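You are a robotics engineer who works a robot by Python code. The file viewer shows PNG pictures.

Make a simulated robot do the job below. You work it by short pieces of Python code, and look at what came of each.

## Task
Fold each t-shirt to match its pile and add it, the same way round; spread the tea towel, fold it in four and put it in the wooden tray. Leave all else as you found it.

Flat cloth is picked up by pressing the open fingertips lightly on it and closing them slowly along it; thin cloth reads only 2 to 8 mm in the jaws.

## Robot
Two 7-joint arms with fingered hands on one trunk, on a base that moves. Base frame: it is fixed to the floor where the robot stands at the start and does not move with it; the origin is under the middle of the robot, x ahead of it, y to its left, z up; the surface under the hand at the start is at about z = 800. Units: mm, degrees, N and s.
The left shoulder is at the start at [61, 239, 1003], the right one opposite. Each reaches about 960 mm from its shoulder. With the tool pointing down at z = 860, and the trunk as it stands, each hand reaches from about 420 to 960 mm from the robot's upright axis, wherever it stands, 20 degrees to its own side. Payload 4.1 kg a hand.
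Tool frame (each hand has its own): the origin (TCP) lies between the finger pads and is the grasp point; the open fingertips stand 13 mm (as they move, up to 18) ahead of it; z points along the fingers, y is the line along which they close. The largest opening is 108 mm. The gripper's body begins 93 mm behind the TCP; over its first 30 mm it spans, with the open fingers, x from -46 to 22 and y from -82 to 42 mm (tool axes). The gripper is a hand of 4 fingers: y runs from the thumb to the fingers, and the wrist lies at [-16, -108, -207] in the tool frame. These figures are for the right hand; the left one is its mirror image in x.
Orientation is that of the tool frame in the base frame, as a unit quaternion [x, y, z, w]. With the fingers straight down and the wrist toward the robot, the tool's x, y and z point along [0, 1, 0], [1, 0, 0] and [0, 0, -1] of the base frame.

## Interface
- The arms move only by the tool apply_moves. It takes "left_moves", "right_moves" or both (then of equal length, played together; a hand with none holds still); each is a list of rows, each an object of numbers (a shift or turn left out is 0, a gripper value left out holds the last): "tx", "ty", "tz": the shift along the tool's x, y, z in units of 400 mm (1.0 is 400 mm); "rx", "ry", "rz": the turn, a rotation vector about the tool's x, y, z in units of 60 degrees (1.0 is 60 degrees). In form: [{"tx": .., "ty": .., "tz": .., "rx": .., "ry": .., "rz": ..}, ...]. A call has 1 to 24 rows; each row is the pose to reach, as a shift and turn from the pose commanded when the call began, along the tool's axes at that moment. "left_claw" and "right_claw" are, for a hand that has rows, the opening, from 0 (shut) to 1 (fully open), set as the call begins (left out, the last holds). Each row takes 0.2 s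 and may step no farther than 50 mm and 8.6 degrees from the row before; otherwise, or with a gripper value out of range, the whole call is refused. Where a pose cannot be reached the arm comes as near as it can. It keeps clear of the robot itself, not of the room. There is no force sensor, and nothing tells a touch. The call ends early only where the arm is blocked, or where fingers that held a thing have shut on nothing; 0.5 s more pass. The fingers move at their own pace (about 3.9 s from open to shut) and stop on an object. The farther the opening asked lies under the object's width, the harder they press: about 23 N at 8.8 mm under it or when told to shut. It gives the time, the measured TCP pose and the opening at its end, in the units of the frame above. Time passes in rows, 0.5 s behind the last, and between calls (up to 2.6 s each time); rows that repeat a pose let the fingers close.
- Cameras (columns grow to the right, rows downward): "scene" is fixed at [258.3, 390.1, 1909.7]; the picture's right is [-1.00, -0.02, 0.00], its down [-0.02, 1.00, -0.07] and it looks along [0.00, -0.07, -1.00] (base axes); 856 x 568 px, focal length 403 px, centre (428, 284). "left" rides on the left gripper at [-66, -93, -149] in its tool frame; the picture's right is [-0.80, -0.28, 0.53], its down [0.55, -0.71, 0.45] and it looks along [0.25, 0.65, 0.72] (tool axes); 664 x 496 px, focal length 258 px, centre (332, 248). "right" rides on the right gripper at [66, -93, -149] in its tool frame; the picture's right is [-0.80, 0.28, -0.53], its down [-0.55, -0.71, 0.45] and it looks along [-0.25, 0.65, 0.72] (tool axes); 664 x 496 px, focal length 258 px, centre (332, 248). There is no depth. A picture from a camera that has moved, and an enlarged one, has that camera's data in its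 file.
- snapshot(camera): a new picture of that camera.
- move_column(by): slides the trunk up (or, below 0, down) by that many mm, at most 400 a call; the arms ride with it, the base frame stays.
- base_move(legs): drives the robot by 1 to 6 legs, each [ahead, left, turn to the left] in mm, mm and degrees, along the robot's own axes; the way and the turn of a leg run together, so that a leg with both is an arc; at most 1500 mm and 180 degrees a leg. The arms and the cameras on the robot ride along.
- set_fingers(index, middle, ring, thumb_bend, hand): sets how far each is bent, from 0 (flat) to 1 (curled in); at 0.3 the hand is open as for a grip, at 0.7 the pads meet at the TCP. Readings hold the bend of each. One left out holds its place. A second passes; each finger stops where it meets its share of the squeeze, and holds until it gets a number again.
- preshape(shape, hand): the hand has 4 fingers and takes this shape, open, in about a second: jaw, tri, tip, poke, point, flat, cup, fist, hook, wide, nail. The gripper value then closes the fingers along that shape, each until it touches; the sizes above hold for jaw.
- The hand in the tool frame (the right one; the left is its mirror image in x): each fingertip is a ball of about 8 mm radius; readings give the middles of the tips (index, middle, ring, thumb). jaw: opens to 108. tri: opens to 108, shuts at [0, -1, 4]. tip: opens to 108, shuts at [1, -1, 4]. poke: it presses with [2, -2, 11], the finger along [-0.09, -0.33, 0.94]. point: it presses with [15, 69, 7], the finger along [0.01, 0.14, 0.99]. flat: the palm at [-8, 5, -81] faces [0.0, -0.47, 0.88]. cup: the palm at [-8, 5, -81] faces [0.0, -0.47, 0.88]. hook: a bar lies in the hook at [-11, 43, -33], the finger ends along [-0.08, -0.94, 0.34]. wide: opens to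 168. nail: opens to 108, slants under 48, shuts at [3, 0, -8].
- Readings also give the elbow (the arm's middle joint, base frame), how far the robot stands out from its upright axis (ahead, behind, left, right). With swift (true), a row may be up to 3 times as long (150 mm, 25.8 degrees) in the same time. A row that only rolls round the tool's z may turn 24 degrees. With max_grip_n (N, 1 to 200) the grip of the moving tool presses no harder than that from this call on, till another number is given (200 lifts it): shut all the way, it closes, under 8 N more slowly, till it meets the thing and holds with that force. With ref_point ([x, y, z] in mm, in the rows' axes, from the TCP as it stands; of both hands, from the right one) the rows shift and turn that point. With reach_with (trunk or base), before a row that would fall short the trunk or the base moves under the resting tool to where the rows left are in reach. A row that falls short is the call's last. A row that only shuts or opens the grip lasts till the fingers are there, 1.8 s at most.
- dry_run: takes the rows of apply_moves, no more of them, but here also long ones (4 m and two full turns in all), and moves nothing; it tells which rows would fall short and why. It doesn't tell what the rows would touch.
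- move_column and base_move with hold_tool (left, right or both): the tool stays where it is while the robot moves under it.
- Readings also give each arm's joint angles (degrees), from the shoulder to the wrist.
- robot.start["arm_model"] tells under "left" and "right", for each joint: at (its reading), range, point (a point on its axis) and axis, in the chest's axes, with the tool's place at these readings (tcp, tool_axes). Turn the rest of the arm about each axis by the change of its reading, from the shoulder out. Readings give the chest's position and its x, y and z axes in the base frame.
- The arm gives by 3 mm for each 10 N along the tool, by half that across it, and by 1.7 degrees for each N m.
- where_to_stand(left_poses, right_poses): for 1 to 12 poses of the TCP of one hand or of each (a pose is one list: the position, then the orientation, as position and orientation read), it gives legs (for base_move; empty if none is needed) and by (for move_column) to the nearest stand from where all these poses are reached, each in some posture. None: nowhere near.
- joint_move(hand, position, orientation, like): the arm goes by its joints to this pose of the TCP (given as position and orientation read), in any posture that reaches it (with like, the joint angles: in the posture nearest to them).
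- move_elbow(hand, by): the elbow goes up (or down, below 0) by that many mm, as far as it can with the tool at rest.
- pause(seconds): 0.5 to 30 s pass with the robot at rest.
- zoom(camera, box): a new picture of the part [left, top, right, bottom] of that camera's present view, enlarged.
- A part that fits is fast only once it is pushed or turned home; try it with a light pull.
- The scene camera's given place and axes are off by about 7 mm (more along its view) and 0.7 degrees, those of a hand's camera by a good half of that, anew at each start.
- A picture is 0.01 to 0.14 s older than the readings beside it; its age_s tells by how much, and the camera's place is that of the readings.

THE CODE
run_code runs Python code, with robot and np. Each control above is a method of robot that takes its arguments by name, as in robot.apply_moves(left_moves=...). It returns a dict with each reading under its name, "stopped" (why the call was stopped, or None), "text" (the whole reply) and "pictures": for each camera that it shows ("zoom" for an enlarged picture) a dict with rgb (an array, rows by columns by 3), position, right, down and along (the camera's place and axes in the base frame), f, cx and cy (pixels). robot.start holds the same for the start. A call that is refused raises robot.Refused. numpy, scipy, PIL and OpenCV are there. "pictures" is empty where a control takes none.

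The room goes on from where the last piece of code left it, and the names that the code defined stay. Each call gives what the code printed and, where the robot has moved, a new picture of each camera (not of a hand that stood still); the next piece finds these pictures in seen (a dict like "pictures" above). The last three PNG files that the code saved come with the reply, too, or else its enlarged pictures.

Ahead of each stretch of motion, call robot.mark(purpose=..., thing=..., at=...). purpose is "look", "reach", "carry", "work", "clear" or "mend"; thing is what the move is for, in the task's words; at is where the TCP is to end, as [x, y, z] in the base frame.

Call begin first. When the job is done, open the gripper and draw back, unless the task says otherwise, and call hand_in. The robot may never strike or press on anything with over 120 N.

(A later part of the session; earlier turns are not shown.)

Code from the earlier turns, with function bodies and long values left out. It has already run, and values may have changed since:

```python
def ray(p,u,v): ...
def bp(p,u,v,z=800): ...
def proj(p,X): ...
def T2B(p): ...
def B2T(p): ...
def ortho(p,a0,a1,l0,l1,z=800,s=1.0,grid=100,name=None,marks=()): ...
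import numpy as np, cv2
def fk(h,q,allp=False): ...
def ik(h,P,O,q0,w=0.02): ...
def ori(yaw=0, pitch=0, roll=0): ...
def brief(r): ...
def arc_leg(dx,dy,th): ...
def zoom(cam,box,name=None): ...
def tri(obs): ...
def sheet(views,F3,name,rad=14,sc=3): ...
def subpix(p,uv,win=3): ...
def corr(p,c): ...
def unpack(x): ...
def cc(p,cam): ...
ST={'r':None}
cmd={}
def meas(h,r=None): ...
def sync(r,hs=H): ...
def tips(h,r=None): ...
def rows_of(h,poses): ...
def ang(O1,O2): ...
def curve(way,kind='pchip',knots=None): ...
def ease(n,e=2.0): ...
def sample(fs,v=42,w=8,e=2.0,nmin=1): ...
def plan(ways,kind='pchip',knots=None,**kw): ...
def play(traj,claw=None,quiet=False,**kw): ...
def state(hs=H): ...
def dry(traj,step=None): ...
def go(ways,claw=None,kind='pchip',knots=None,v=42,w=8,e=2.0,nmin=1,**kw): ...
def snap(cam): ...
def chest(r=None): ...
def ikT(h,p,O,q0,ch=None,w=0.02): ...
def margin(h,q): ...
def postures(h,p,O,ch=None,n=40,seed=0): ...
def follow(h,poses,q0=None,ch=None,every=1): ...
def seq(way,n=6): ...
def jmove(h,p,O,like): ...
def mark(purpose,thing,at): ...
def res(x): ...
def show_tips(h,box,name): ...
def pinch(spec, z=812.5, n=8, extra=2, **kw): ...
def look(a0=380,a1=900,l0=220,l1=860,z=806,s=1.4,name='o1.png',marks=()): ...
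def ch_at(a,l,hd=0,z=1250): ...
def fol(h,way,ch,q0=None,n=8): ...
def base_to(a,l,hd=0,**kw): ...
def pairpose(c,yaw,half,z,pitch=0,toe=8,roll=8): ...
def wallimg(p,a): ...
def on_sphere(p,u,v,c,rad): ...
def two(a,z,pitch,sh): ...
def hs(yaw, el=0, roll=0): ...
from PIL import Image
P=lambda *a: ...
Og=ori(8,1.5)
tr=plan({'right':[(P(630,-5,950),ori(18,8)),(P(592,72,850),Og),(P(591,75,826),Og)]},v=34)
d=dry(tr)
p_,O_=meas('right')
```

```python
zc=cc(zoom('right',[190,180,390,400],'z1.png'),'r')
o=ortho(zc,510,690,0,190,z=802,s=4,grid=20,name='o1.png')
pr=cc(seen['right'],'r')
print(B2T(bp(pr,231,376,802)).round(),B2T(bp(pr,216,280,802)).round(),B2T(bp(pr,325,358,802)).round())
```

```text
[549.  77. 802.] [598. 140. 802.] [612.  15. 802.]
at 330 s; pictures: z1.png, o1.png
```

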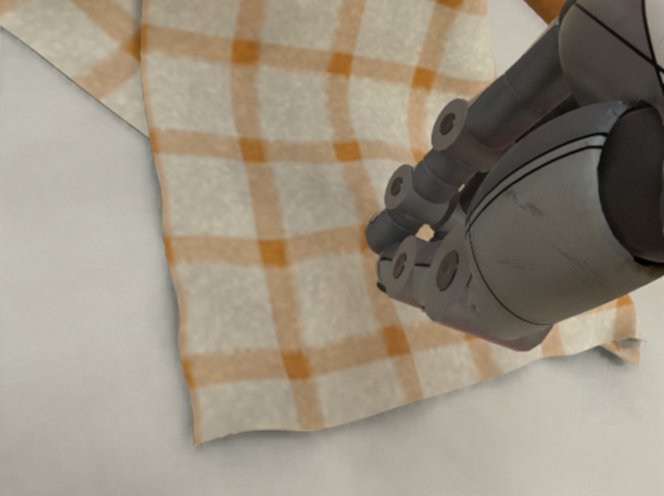

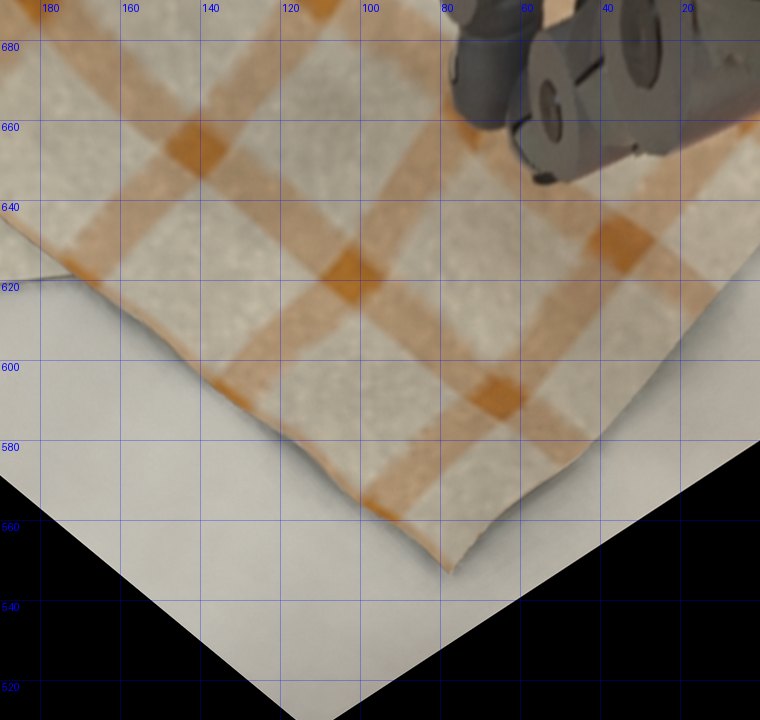

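```python
mark('mend','tea towel',(600,104,811))
Og=ori(48,1.0)
tr=plan({'right':[(P(601,96,862),ori(40,2)),(P(600,103,832),Og),(P(600,103,810.5),Og)]},v=10,nmin=11)
d=dry(tr); print(d['text'][:30])
if 'every row' in d['text']:
    play(tr,claw={'right':66})
    print(tips('right').round(1))
    zc=cc(zoom('right',[220,200,400,390],'z1.png'),'r')
    p_,O_=cmd['right']
    play({'right':[(p_,O_)]*5},claw={'right':30})
    print(tips('right').round(1))
    zc=cc(zoom('right',[220,200,400,390],'z2.png'),'r')
    zd=cc(zoom('left',[480,280,664,496],'z3.png'),'l')
```

```text
every row is in reach
right fingertips at the last pose, as now bent (base frame): [[384.0, 470.0, 806.0], [404.0, 466.0, 808.0], [421.0, 467.0, 811.0], [391.0, 461.0, 808.0]]
every row is in reach
right fi
t334.1 right [599.7 104.8 813.4] err [-0.3  1.8  2.9] 0.3deg w 64.0 tipz [810.2 810.4 812.7 810.1] q [57, 15, -63, 68, 47, -48, 16]
[[619.9 138.4 810.2]
 [634.6 128.2 810.4]
 [645.8 113.9 812.7]
 [576.2  72.5 810.1]]
t336.0 right [600.1 104.9 812.3] err [0.1 1.9 1.8] 0.3deg w 20.8 tipz [809.5 810.3 812.3 810.2] q [57, 15, -63, 68, 47, -47, 16]
[[603.1 120.7 809.5]
 [618.1 109.9 810.3]
 [627.5  95.7 812.3]
 [591.1  94.2 810.2]]
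at 336 s; pictures: scene, right, z1.png, z2.png, z3.png
```

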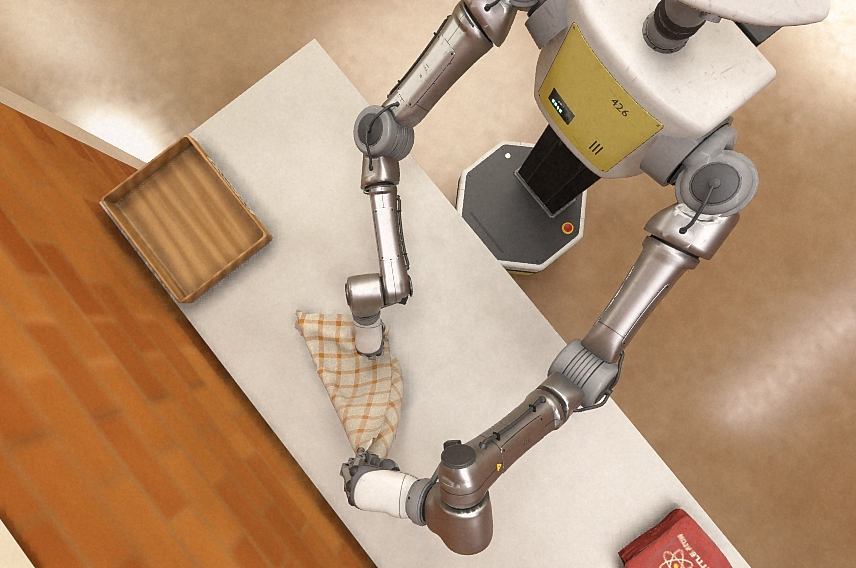

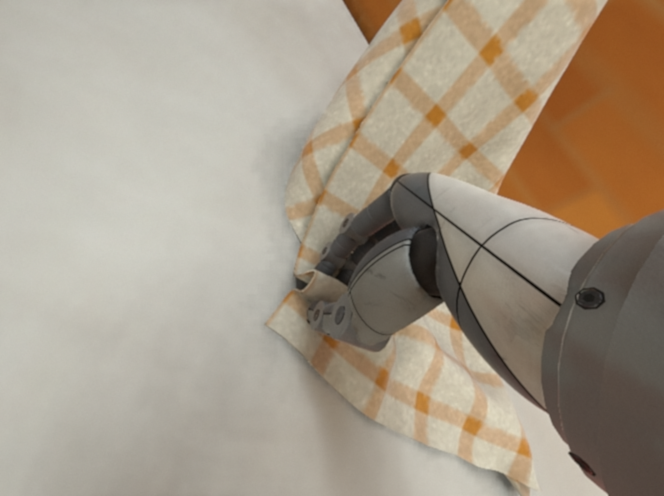

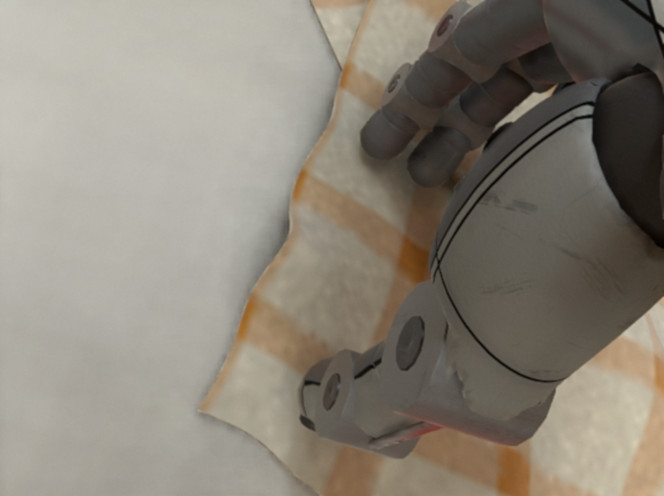

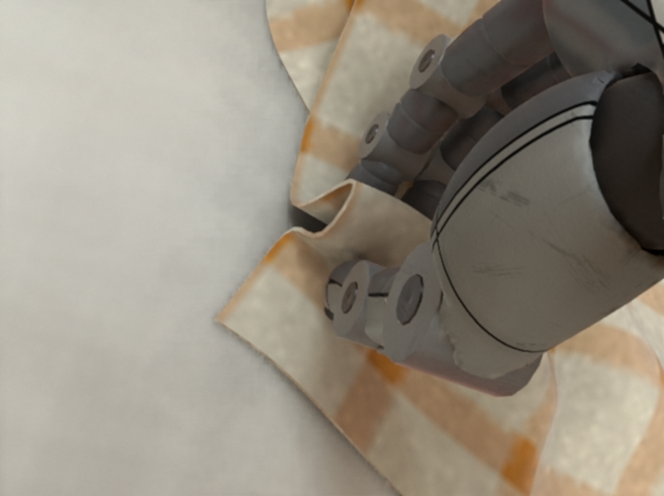

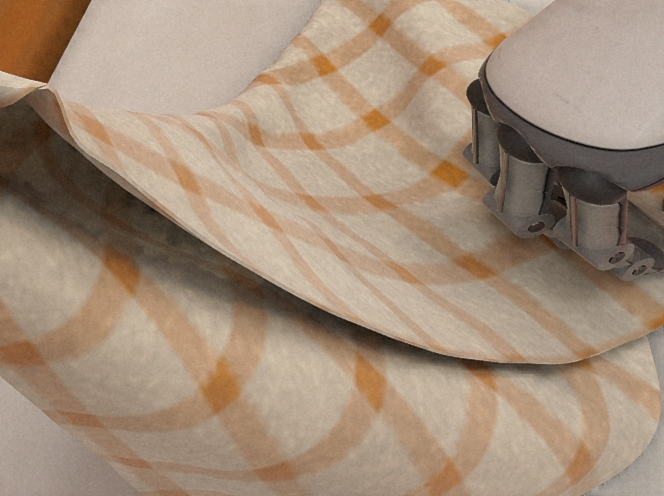

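```python
p_,O_=cmd['right']
play({'right':[(p_+P(0,0,0.7),O_)]*6},claw={'right':0})
mark('work','tea towel',(715,-118,1140))
tr=plan({'right':[(P(606,98,860),ori(49,3)),(P(655,10,1000),ori(53,12)),(P(715,-118,1140),ori(56,20))]},v=30)
d=dry(tr); print(d['text'][:30])
if 'every row' in d['text']:
    play(tr)
```

```text
t338.5 right [599.9 105.  813. ] err [-0.1  2.   1.8] 0.3deg w 5.7 tipz [809.  808.8 812.1 812.6] q [57, 15, -63, 68, 47, -48, 16]
every row is in reach
right fingertips at the last pose, as now bent (base frame): [[613.0, 376.0, 1140.0], [631.0, 380.0, 1140.0], [649.0, 377.0, 1142.0], [621.0, 363.0, 1138.0]]
every row is in reach
right fi
t343.2 right [ 714.1 -115.9 1140.9] err [-0.9  2.1  0.9] 0.4deg w 0.3 tipz [1139.2 1140.4 1140.5 1138.6] q [71, 42, -39, 69, 93, -58, -25]
at 343 s; pictures: scene, right
```

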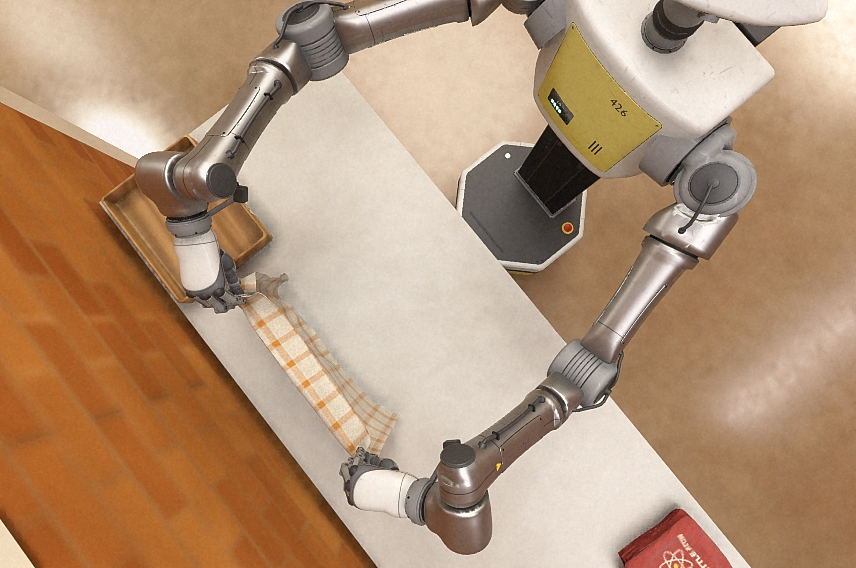

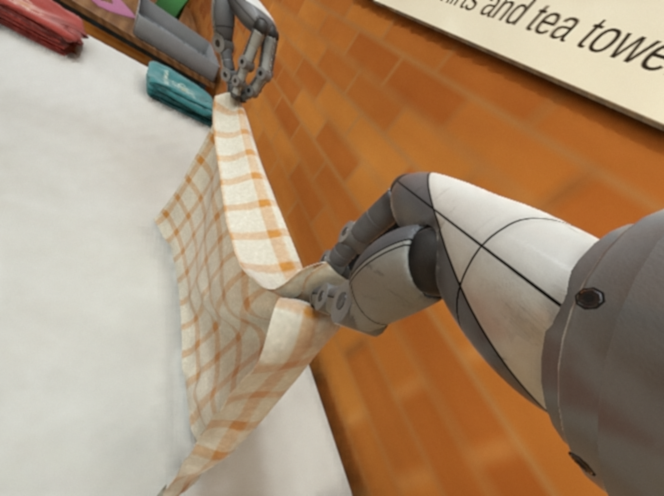

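```python
l_=snap('left'); Image.fromarray(l_['rgb']).save('l.png')
z2=zoom('right',[120,150,380,496],'z2.png'); z3=zoom('scene',[210,250,430,480],'z3.png')
pr=cc(seen['right'],'r'); pl=cc(l_,'l')
```

```text
at 346 s; pictures: l.png, z2.png, z3.png
```

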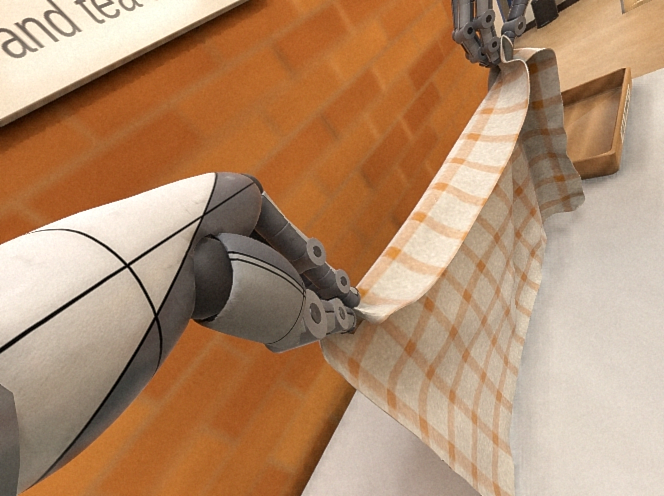

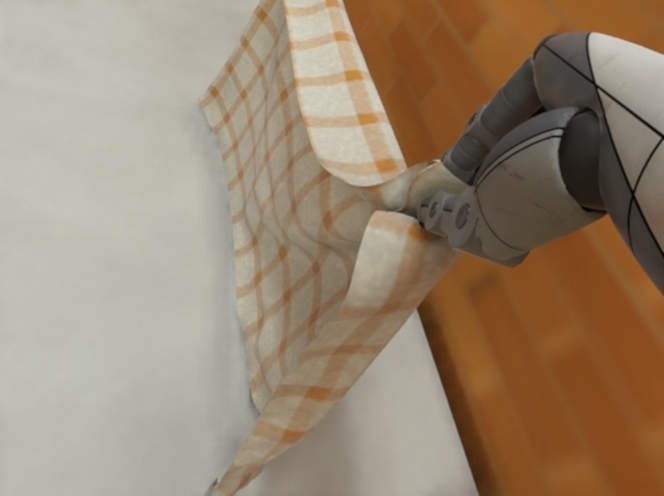

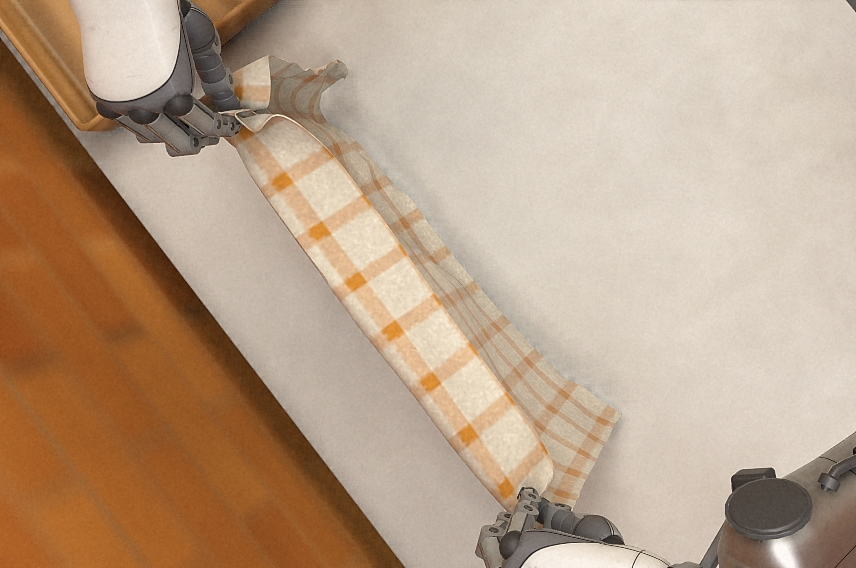

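```python
z3c=cc(z3,'s')
print('B2',tri([(pr,157,222),(z3c,620,410)]))
print('C',tri([(pr,168,488),(pl,583,203),(z3c,345,65)]))
print('B1',tri([(pr,261,362),(pl,553,49),(z3c,268,56)]))
print('low mid', tri([(pr,193,437),(pl,545,228)]))
zl=cc(zoom('left',[480,20,620,260],'z1.png'),'l'); zr=cc(zoom('right',[140,400,240,496],'z2.png'),'r')
```

```text
B2 (array([687.6, 301.1, 804.2]), array([0.6, 0.6]))
C (array([ 697.9, -167.7,  836.9]), array([ 3.6, 10.4,  9.7]))
B1 (array([ 680.2, -140.3, 1101.8]), array([ 4.4, 10.2,  6. ]))
low mid (array([ 742.2, -119.8,  823.6]), array([12.6, 12.6]))
at 349 s; pictures: z1.png, z2.png
```

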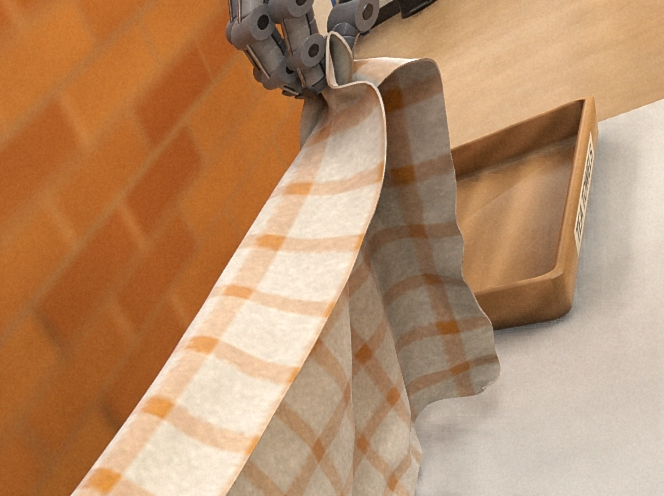

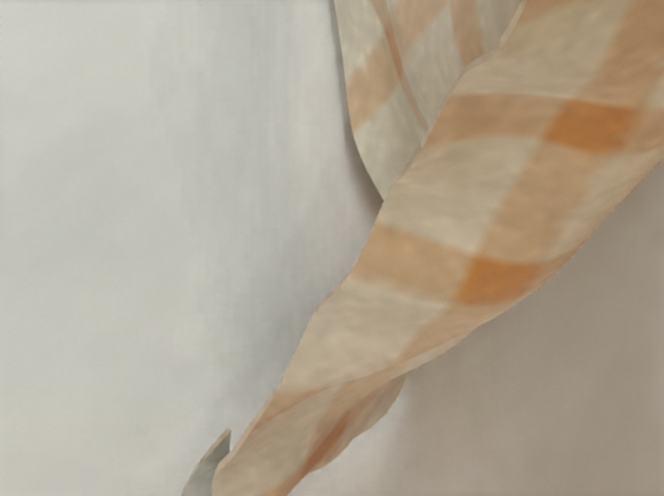

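```python
ch=chest()
WL=[(P(740,268,1175),ori(-48,22)),(P(690,268,1125),ori(-48,22)),(P(555,268,965),ori(-48,18)),(P(405,268,830),ori(-48,8))]
WR=[(P(740,-118,1175),ori(80,10)),(P(690,-118,1125),ori(80,10)),(P(555,-118,965),ori(80,7)),(P(405,-118,830),ori(78,2))]
fol('left',[cmd['left']]+WL,ch); fol('right',[cmd['right']]+WR,ch)
tr=plan({'left':WL,'right':WR},v=34); d=dry(tr); print(len(tr['left']))
```

```text
left [ 740.  268. 1175.] [69, 33, -7, 57, 70, -75, -33] err 0 margin 40 elb [ 319.  384. 1191.]
   left [ 690.  268. 1125.] [55, 33, -5, 77, 68, -76, -26] err 0 margin 39 elb [ 281.  413. 1113.]
   left [555. 268. 965.] [27, 32, -5, 105, 62, -74, -21] err 0 margin 39 elb [150. 444. 977.]
   left [405. 268. 830.] [5, 30, -10, 120, 50, -73, -21] err 0 margin 24 elb [  6. 448. 919.]
   right [ 740. -118. 1175.] [91, 25, -28, 21, 91, -86, -65] err 33 margin 19 elb [ 348. -236. 1316.]
   right [ 690. -118. 1125.] [96, 20, -27, 2, 91, -88, -77] err 28 margin 0 elb [ 346. -196. 1335.]
   right [ 555. -118.  965.] [84, 17, -102, 2, 164, -89, -86] err 99 margin 0 elb [ 347. -191. 1209.]
   right [ 405. -118.  830.] [69, 12, -104, 2, 164, -85, -92] err 183 margin 0 elb [ 315. -190. 1102.]
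right hand would fall short: row 3, 4, 5, 6 (row 3: the arm is stretched; short by 8.0 mm and 6.0 degrees; another posture of the arm reaches the last pose; with reach_with the robot looks for a place from which the rows are in reach)
left fingertips at the last pose, as now bent (base frame): [[138.0, 456.0, 825.0], [144.0, 474.0, 825.0], [142.0, 493.0, 828.0], [130.0, 467.0, 824.0]]
right fingertips at the last pose, as now bent (base frame): [[378.0, 178.0, 825.0], [391.0, 181.0, 826.0], [408.0, 184.0, 829.0], [385.0, 165.0, 829.0]]
25
at 352 s; pictures: scene
```

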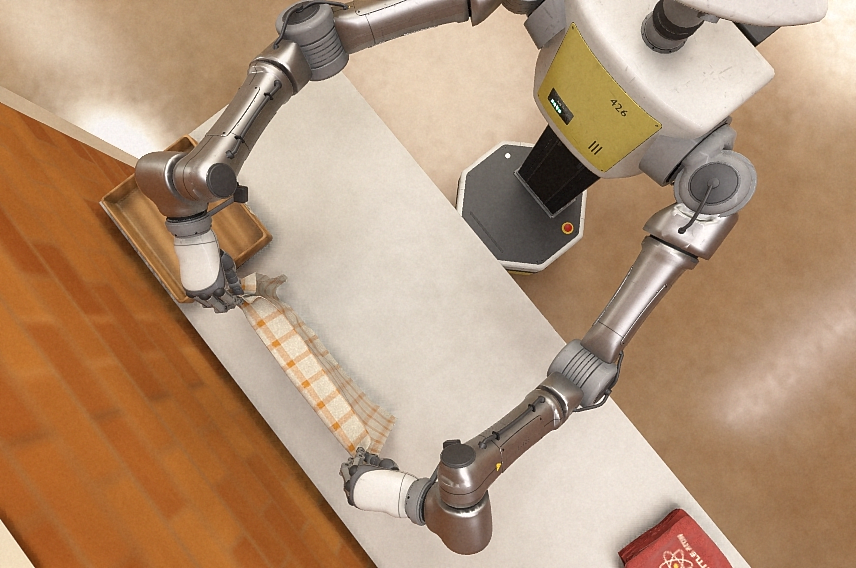

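```python
ch=chest()
WL=[(P(700,268,1175),ori(-48,22)),(P(655,268,1128),ori(-48,22)),(P(515,268,965),ori(-48,18)),(P(362,268,830),ori(-48,8))]
WR=[(P(700,-118,1175),ori(76,10)),(P(655,-118,1128),ori(80,10)),(P(515,-118,965),ori(80,7)),(P(362,-118,830),ori(78,2))]
fol('left',[cmd['left']]+WL,ch); q=fol('right',[cmd['right']]+WR,ch)
tr=plan({'left':WL,'right':WR},v=36); d=dry(tr); print(len(tr['left']))
print(ori(90,0,10).round(2))
```

```text
left [ 700.  268. 1175.] [61, 34, -5, 73, 69, -78, -25] err 0 margin 37 elb [ 298.  409. 1150.]
   left [ 655.  268. 1128.] [51, 34, -3, 87, 68, -78, -21] err 0 margin 37 elb [ 261.  429. 1091.]
   left [515. 268. 965.] [22, 32, -3, 113, 61, -75, -18] err 0 margin 31 elb [119. 453. 964.]
   left [362. 268. 830.] [-1, 30, -9, 127, 49, -73, -20] err 0 margin 17 elb [-35. 451. 916.]
   right [ 700. -118. 1175.] [87, 32, -39, 36, 101, -84, -54] err 0 margin 31 elb [ 344. -282. 1295.]
   right [ 655. -118. 1128.] [75, 39, -38, 61, 103, -80, -46] err 0 margin 32 elb [ 324. -351. 1233.]
   right [ 515. -118.  965.] [50, 50, -43, 102, 92, -64, -31] err 0 margin 38 elb [ 232. -454. 1121.]
   right [ 362. -118.  830.] [28, 53, -50, 123, 65, -55, -17] err 0 margin 21 elb [ 129. -494. 1047.]
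every row is in reach
left fingertips at the last pose, as now bent (base frame): [[105.0, 429.0, 825.0], [111.0, 446.0, 825.0], [109.0, 466.0, 828.0], [97.0, 439.0, 824.0]]
right fingertips at the last pose, as now bent (base frame): [[345.0, 150.0, 825.0], [358.0, 153.0, 826.0], [375.0, 157.0, 829.0], [352.0, 138.0, 829.0]]
25
[[-0.98  0.   -0.17]
 [ 0.    1.    0.  ]
 [ 0.17  0.   -0.98]]
at 354 s; pictures: scene
```

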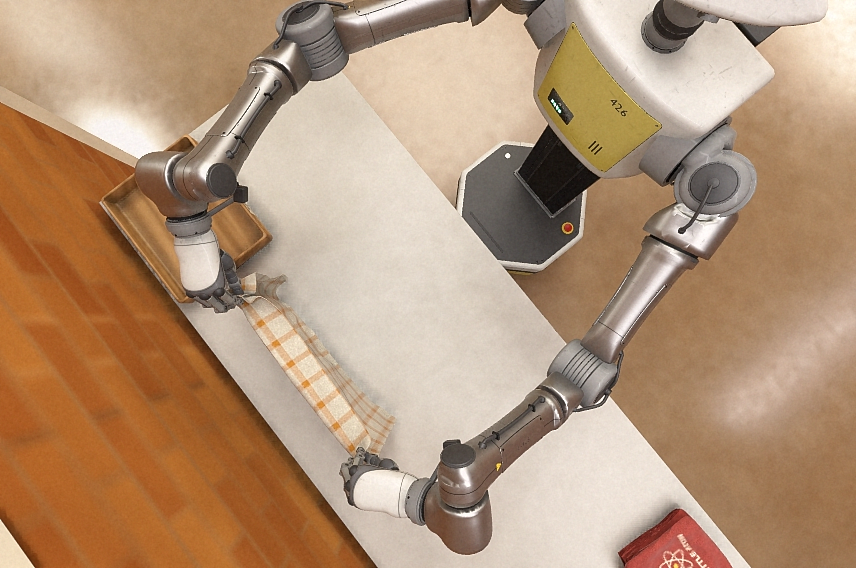

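```python
mark('work','tea towel',(362,-118,830))
tr=plan({'left':[(P(708,268,1178),ori(-50,22))],'right':[(P(704,-118,1178),ori(78,8,-6))]},v=20,w=5)
d=dry(tr)
if 'every row' in d['text']:
    play(tr)
    zl=cc(zoom('left',[400,20,640,330],'z1.png'),'l'); z3c=cc(zoom('scene',[200,250,430,490],'z3.png'),'s')
```

```text
every row is in reach
left fingertips at the last pose, as now bent (base frame): [[371.0, 650.0, 1174.0], [378.0, 667.0, 1174.0], [376.0, 687.0, 1176.0], [364.0, 661.0, 1170.0]]
right fingertips at the last pose, as now bent (base frame): [[607.0, 370.0, 1175.0], [620.0, 373.0, 1177.0], [637.0, 375.0, 1181.0], [614.0, 357.0, 1177.0]]
t357.1 left [ 707.9  270.5 1176.7] err [-0.1  2.5 -1.3] 0.3deg w 0.0 tipz [1173.9 1173.8 1175.7 1169.2] q [64, 34, -5, 69, 71, -79, -28]
t357.1 right [ 703.8 -116.2 1177.5] err [-0.2  1.8 -0.5] 0.2deg w 0.5 tipz [1173.7 1175.6 1179.5 1175.7] q [84, 35, -40, 48, 99, -80, -51]
at 357 s; pictures: scene, right, left, z1.png, z3.png
```

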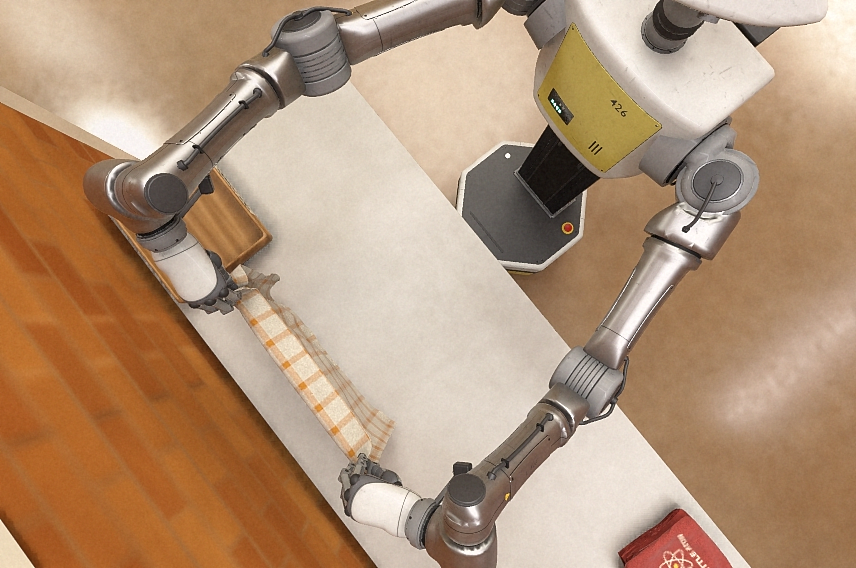

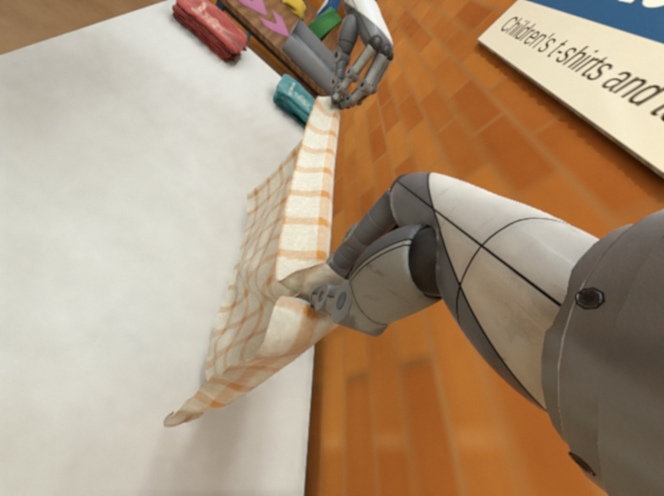

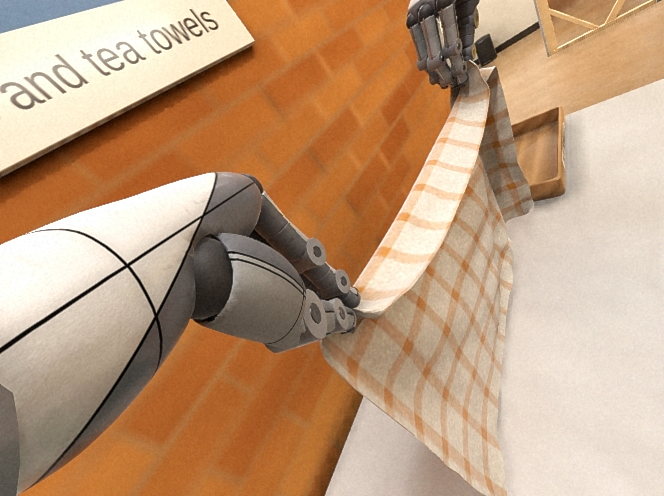

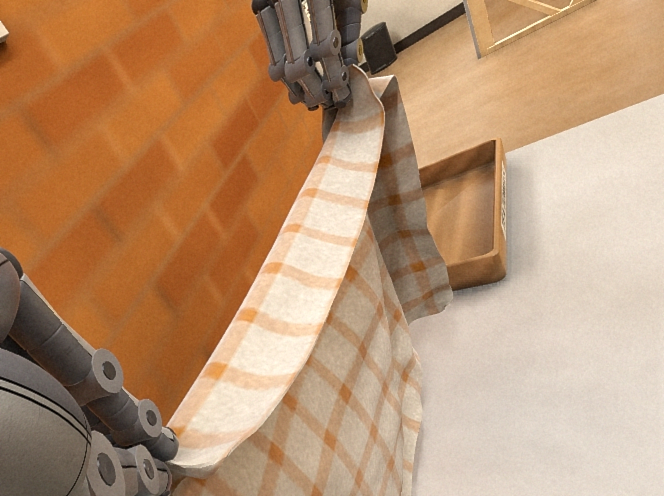

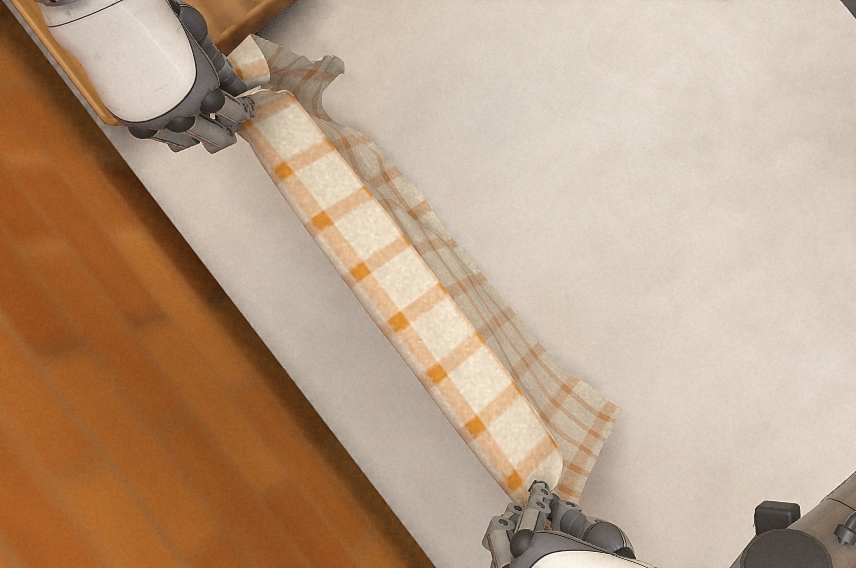

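```python
WL=[(P(660,283,1128),ori(-50,22)),(P(518,286,965),ori(-49,18)),(P(362,286,830),ori(-48,8))]
WR=[(P(657,-103,1128),ori(80,8,-4)),(P(517,-100,965),ori(80,6,-2)),(P(362,-100,830),ori(80,2))]
tr=plan({'left':WL,'right':WR},v=34); d=dry(tr); print(len(tr['left']))
if 'every row' in d['text']:
    play(tr)
    p,o=look(270,740,-260,400,z=804,s=1.4)
```

```text
every row is in reach
left fingertips at the last pose, as now bent (base frame): [[94.0, 443.0, 825.0], [99.0, 460.0, 825.0], [98.0, 479.0, 828.0], [85.0, 453.0, 824.0]]
right fingertips at the last pose, as now bent (base frame): [[333.0, 164.0, 825.0], [346.0, 167.0, 826.0], [363.0, 171.0, 829.0], [341.0, 152.0, 829.0]]
16
t362.2 left [360.9 287.9 829.3] err [-1.1  1.9 -0.7] 0.3deg w 0.0 tipz [826.  825.4 828.1 823.8] q [-2, 31, -6, 126, 52, -75, -22]
t362.2 right [362.  -98.1 830. ] err [-0.   1.9 -0. ] 0.3deg w 0.5 tipz [825.2 826.3 829.7 828.7] q [32, 53, -54, 123, 65, -53, -16]
at 362 s; pictures: scene, right, left, o1.png
```

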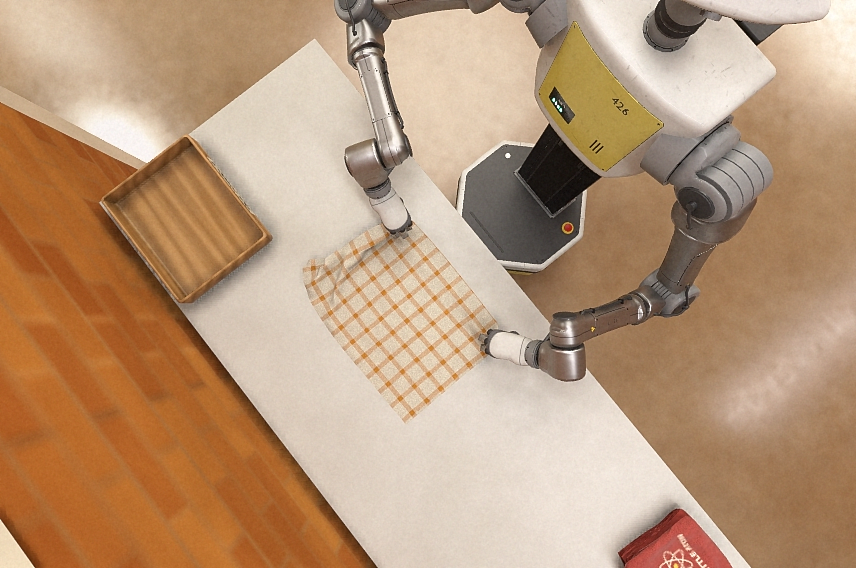

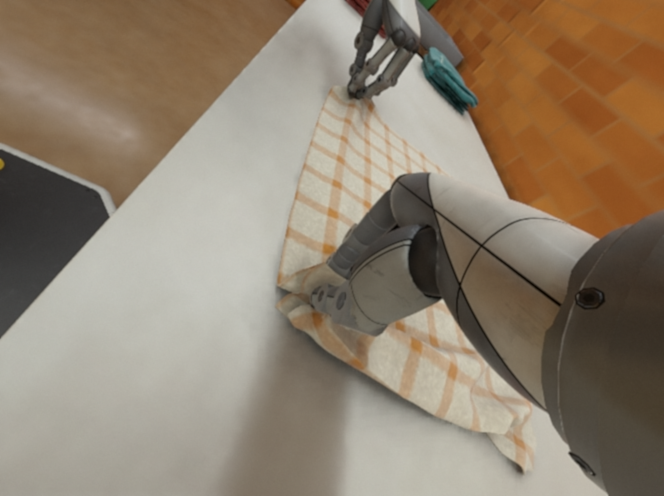

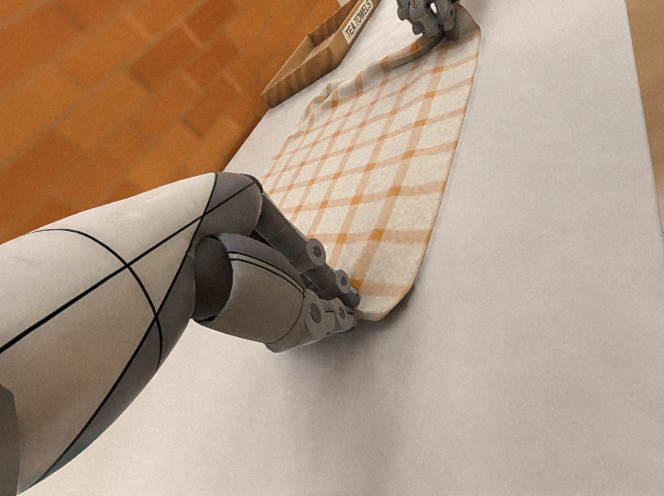

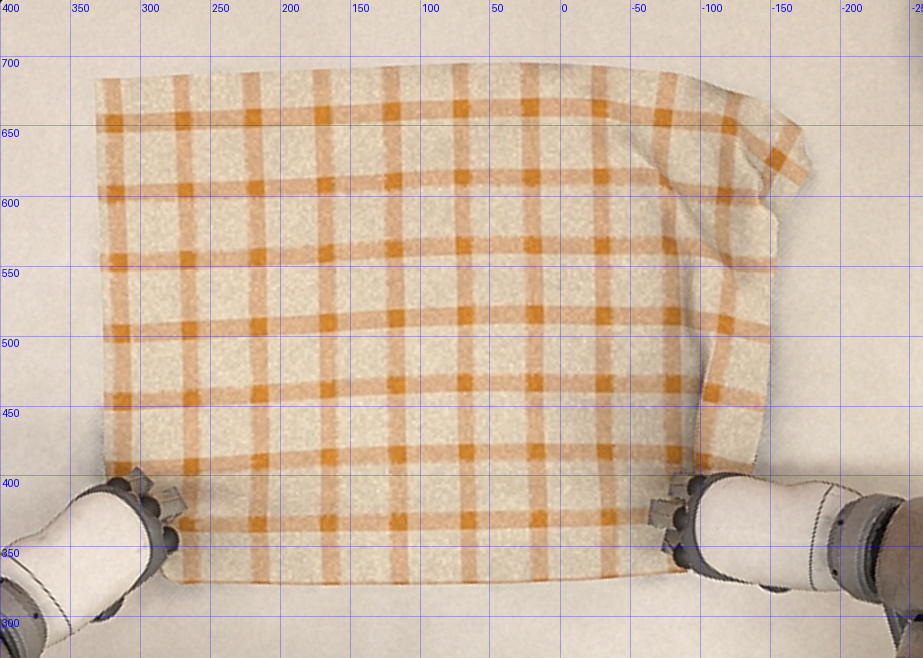

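```python
z1=zoom('right',[310,60,410,135],'z1.png'); z2=zoom('right',[250,230,400,380],'z2.png'); z3=zoom('right',[430,370,560,490],'z3.png')
```

```text
at 362 s; pictures: z1.png, z2.png, z3.png
```

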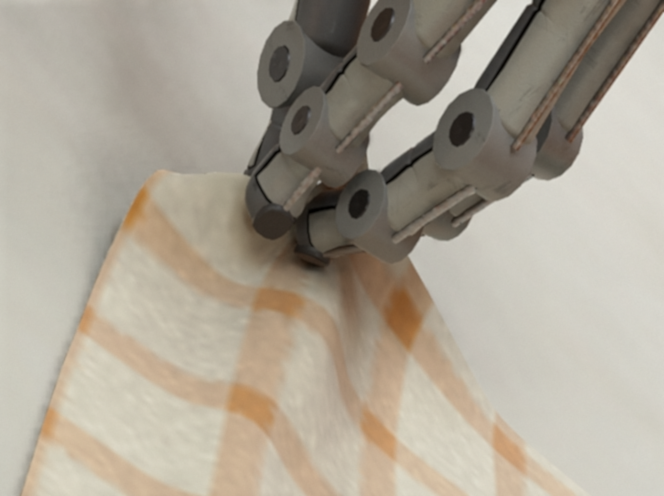

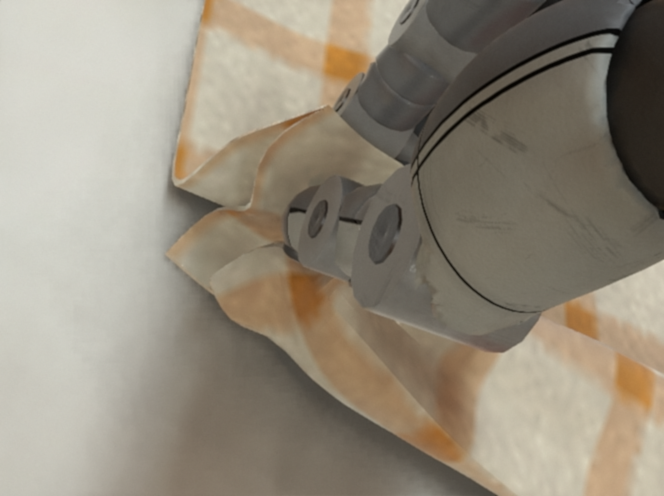

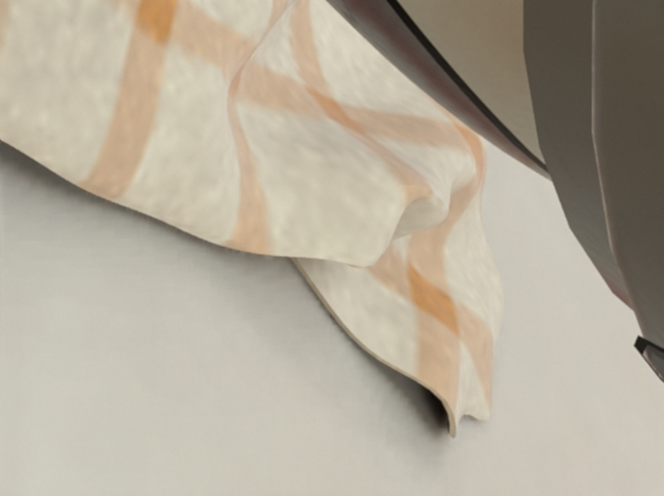

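```python
mark('work','tea towel',(360,-134,812))
OL=ori(-48,1); OR=ori(87,1)
go({'left':[(P(360,287,813),OL)],'right':[(P(361,-101,812),OR)]},v=8,w=3)
n=12
trL=[(P(360,287,812.5)+P(-0.67,0.74,0)*24*min(1,(i+1)/9),OL) for i in range(n)]
trR=[(P(361,-101,811.7)+P(-0.05,-1,0)*33*min(1,(i+1)/12),OR) for i in range(n)]
play({'left':trL,'right':trR},claw={'left':50,'right':68})
mark('clear','tea towel',(400,-200,900))
go({'left':[(P(343,306,835),OL),(P(335,330,900),ori(-58,0))],'right':[(P(359,-135,835),OR),(P(365,-175,900),ori(85,0))]},v=20)
p,o=look(270,740,-260,400,z=803,s=1.4)
```

```text
t363.6 left [359.7 288.6 814.7] err [-0.3  1.6  1.7] 0.1deg w 0.0 tipz [811.2 810.5 813.5 810.2] q [1, 31, -10, 124, 47, -79, -19]
t363.6 right [360.6 -99.3 813.9] err [-0.4  1.7  1.9] 0.2deg w 0.5 tipz [809.1 810.2 813.6 812.6] q [34, 52, -57, 119, 71, -54, -26]
t366.4 left [343.2 306.5 813.2] err [-0.7  1.8  0.7] 0.1deg w 52.0 tipz [810.5 809.9 813.2 809.7] q [-2, 32, -8, 126, 49, -79, -21]
t366.4 right [ 359.2 -132.2  813.2] err [-0.1  1.8  1.5] 0.1deg w 36.4 tipz [809.2 809.6 812.9 810.2] q [33, 56, -56, 120, 75, -53, -30]
t368.5 left [334.1 331.7 899. ] err [-0.9  1.7 -1. ] 0.4deg w 50.2 tipz [895.5 895.4 899.1 895.4] q [3, 41, 0, 132, 67, -88, -22]
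t368.5 right [ 364.2 -173.3  900.7] err [-0.8  1.7  0.7] 0.3deg w 69.4 tipz [894.9 896.2 899.9 897.9] q [37, 66, -49, 127, 85, -56, -27]
at 368 s; pictures: scene, right, left, o1.png
```

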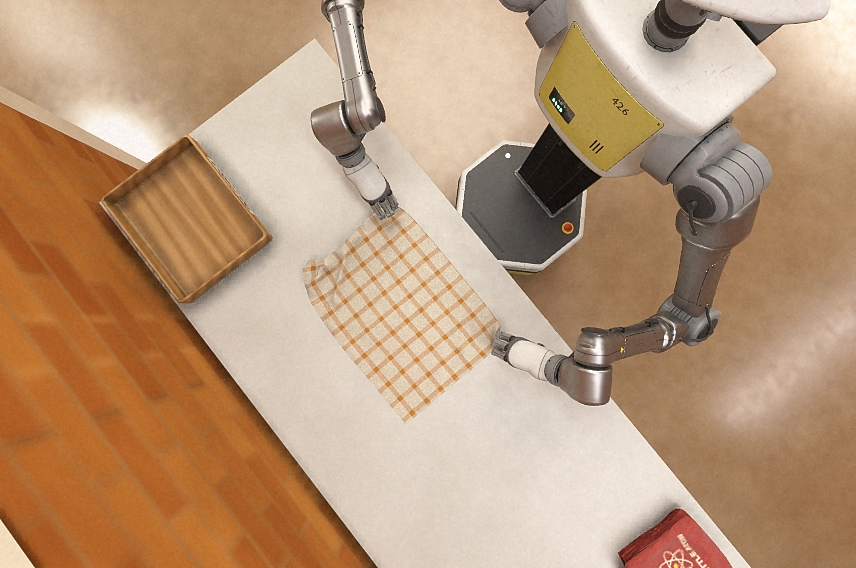

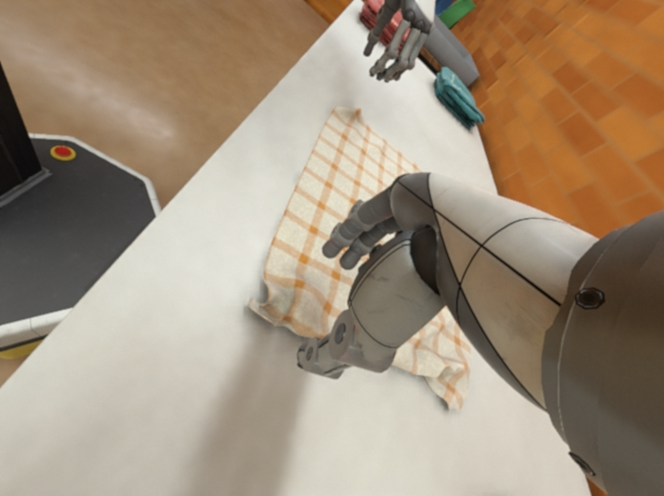

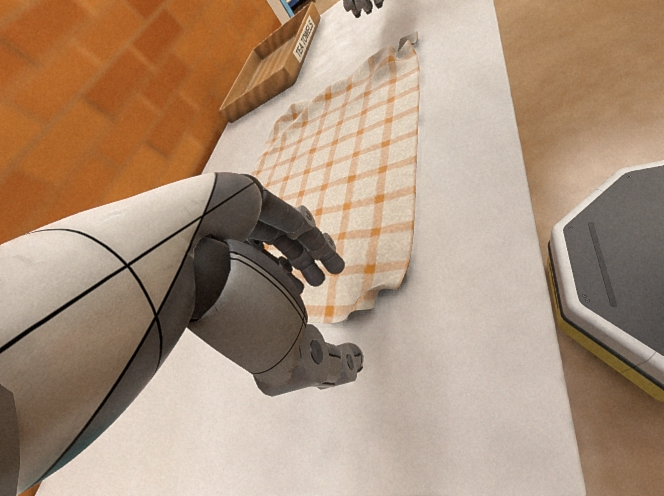

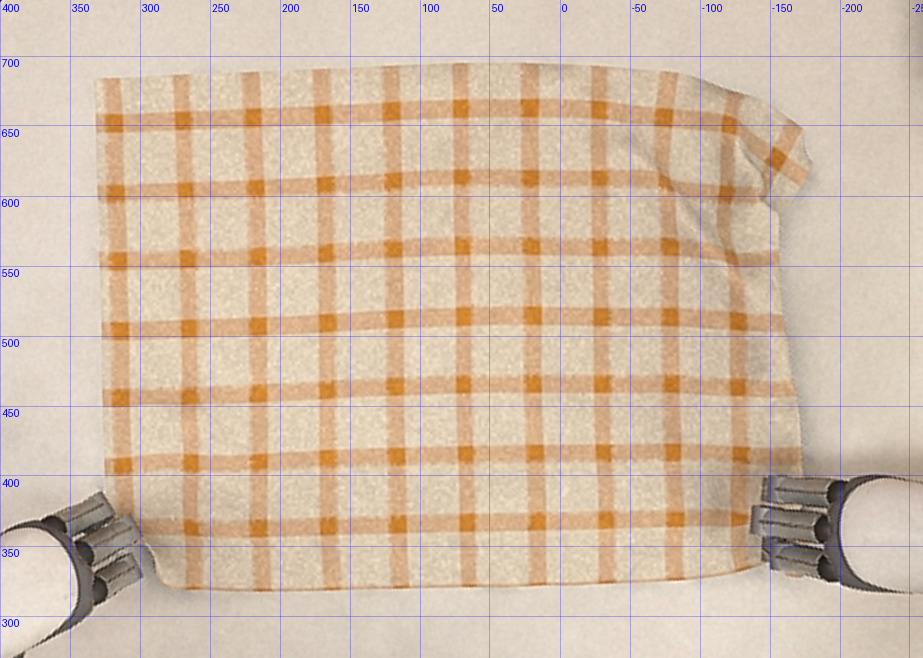

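```python
z1=zoom('left',[290,250,430,355],'z1.png'); z2=zoom('right',[230,255,340,350],'z2.png'); z3=zoom('right',[385,325,485,420],'z3.png')
```

```text
at 368 s; pictures: z1.png, z2.png, z3.png
```

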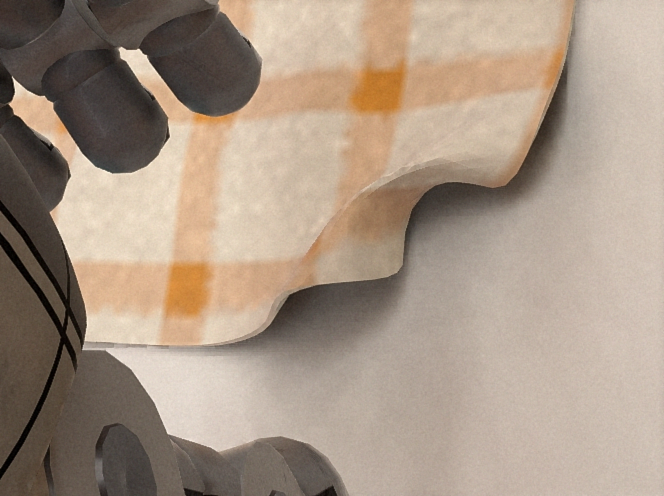

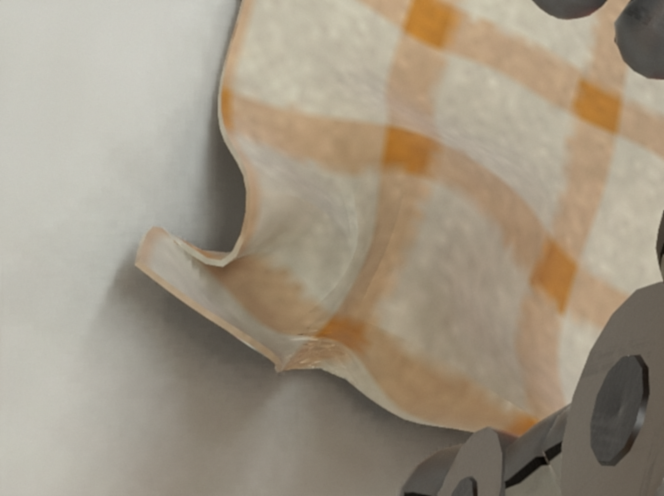

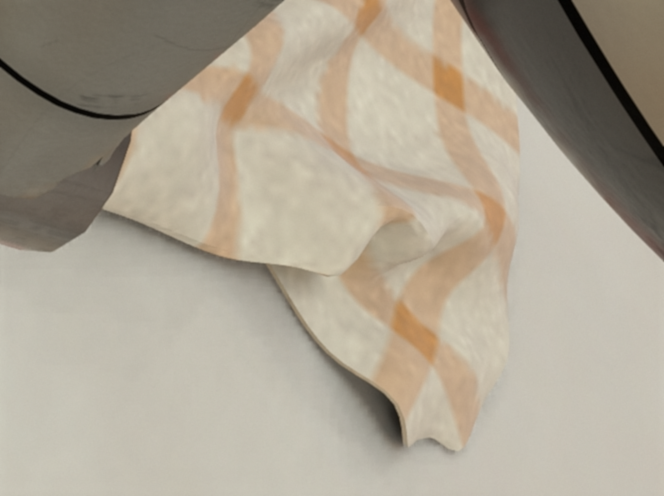

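```python
z4=zoom('right',[310,90,390,150],'z1.png'); z5=zoom('left',[250,15,430,150],'z2.png'); z6=zoom('scene',[290,195,420,305],'z3.png')
```

```text
at 368 s; pictures: z1.png, z2.png, z3.png
```

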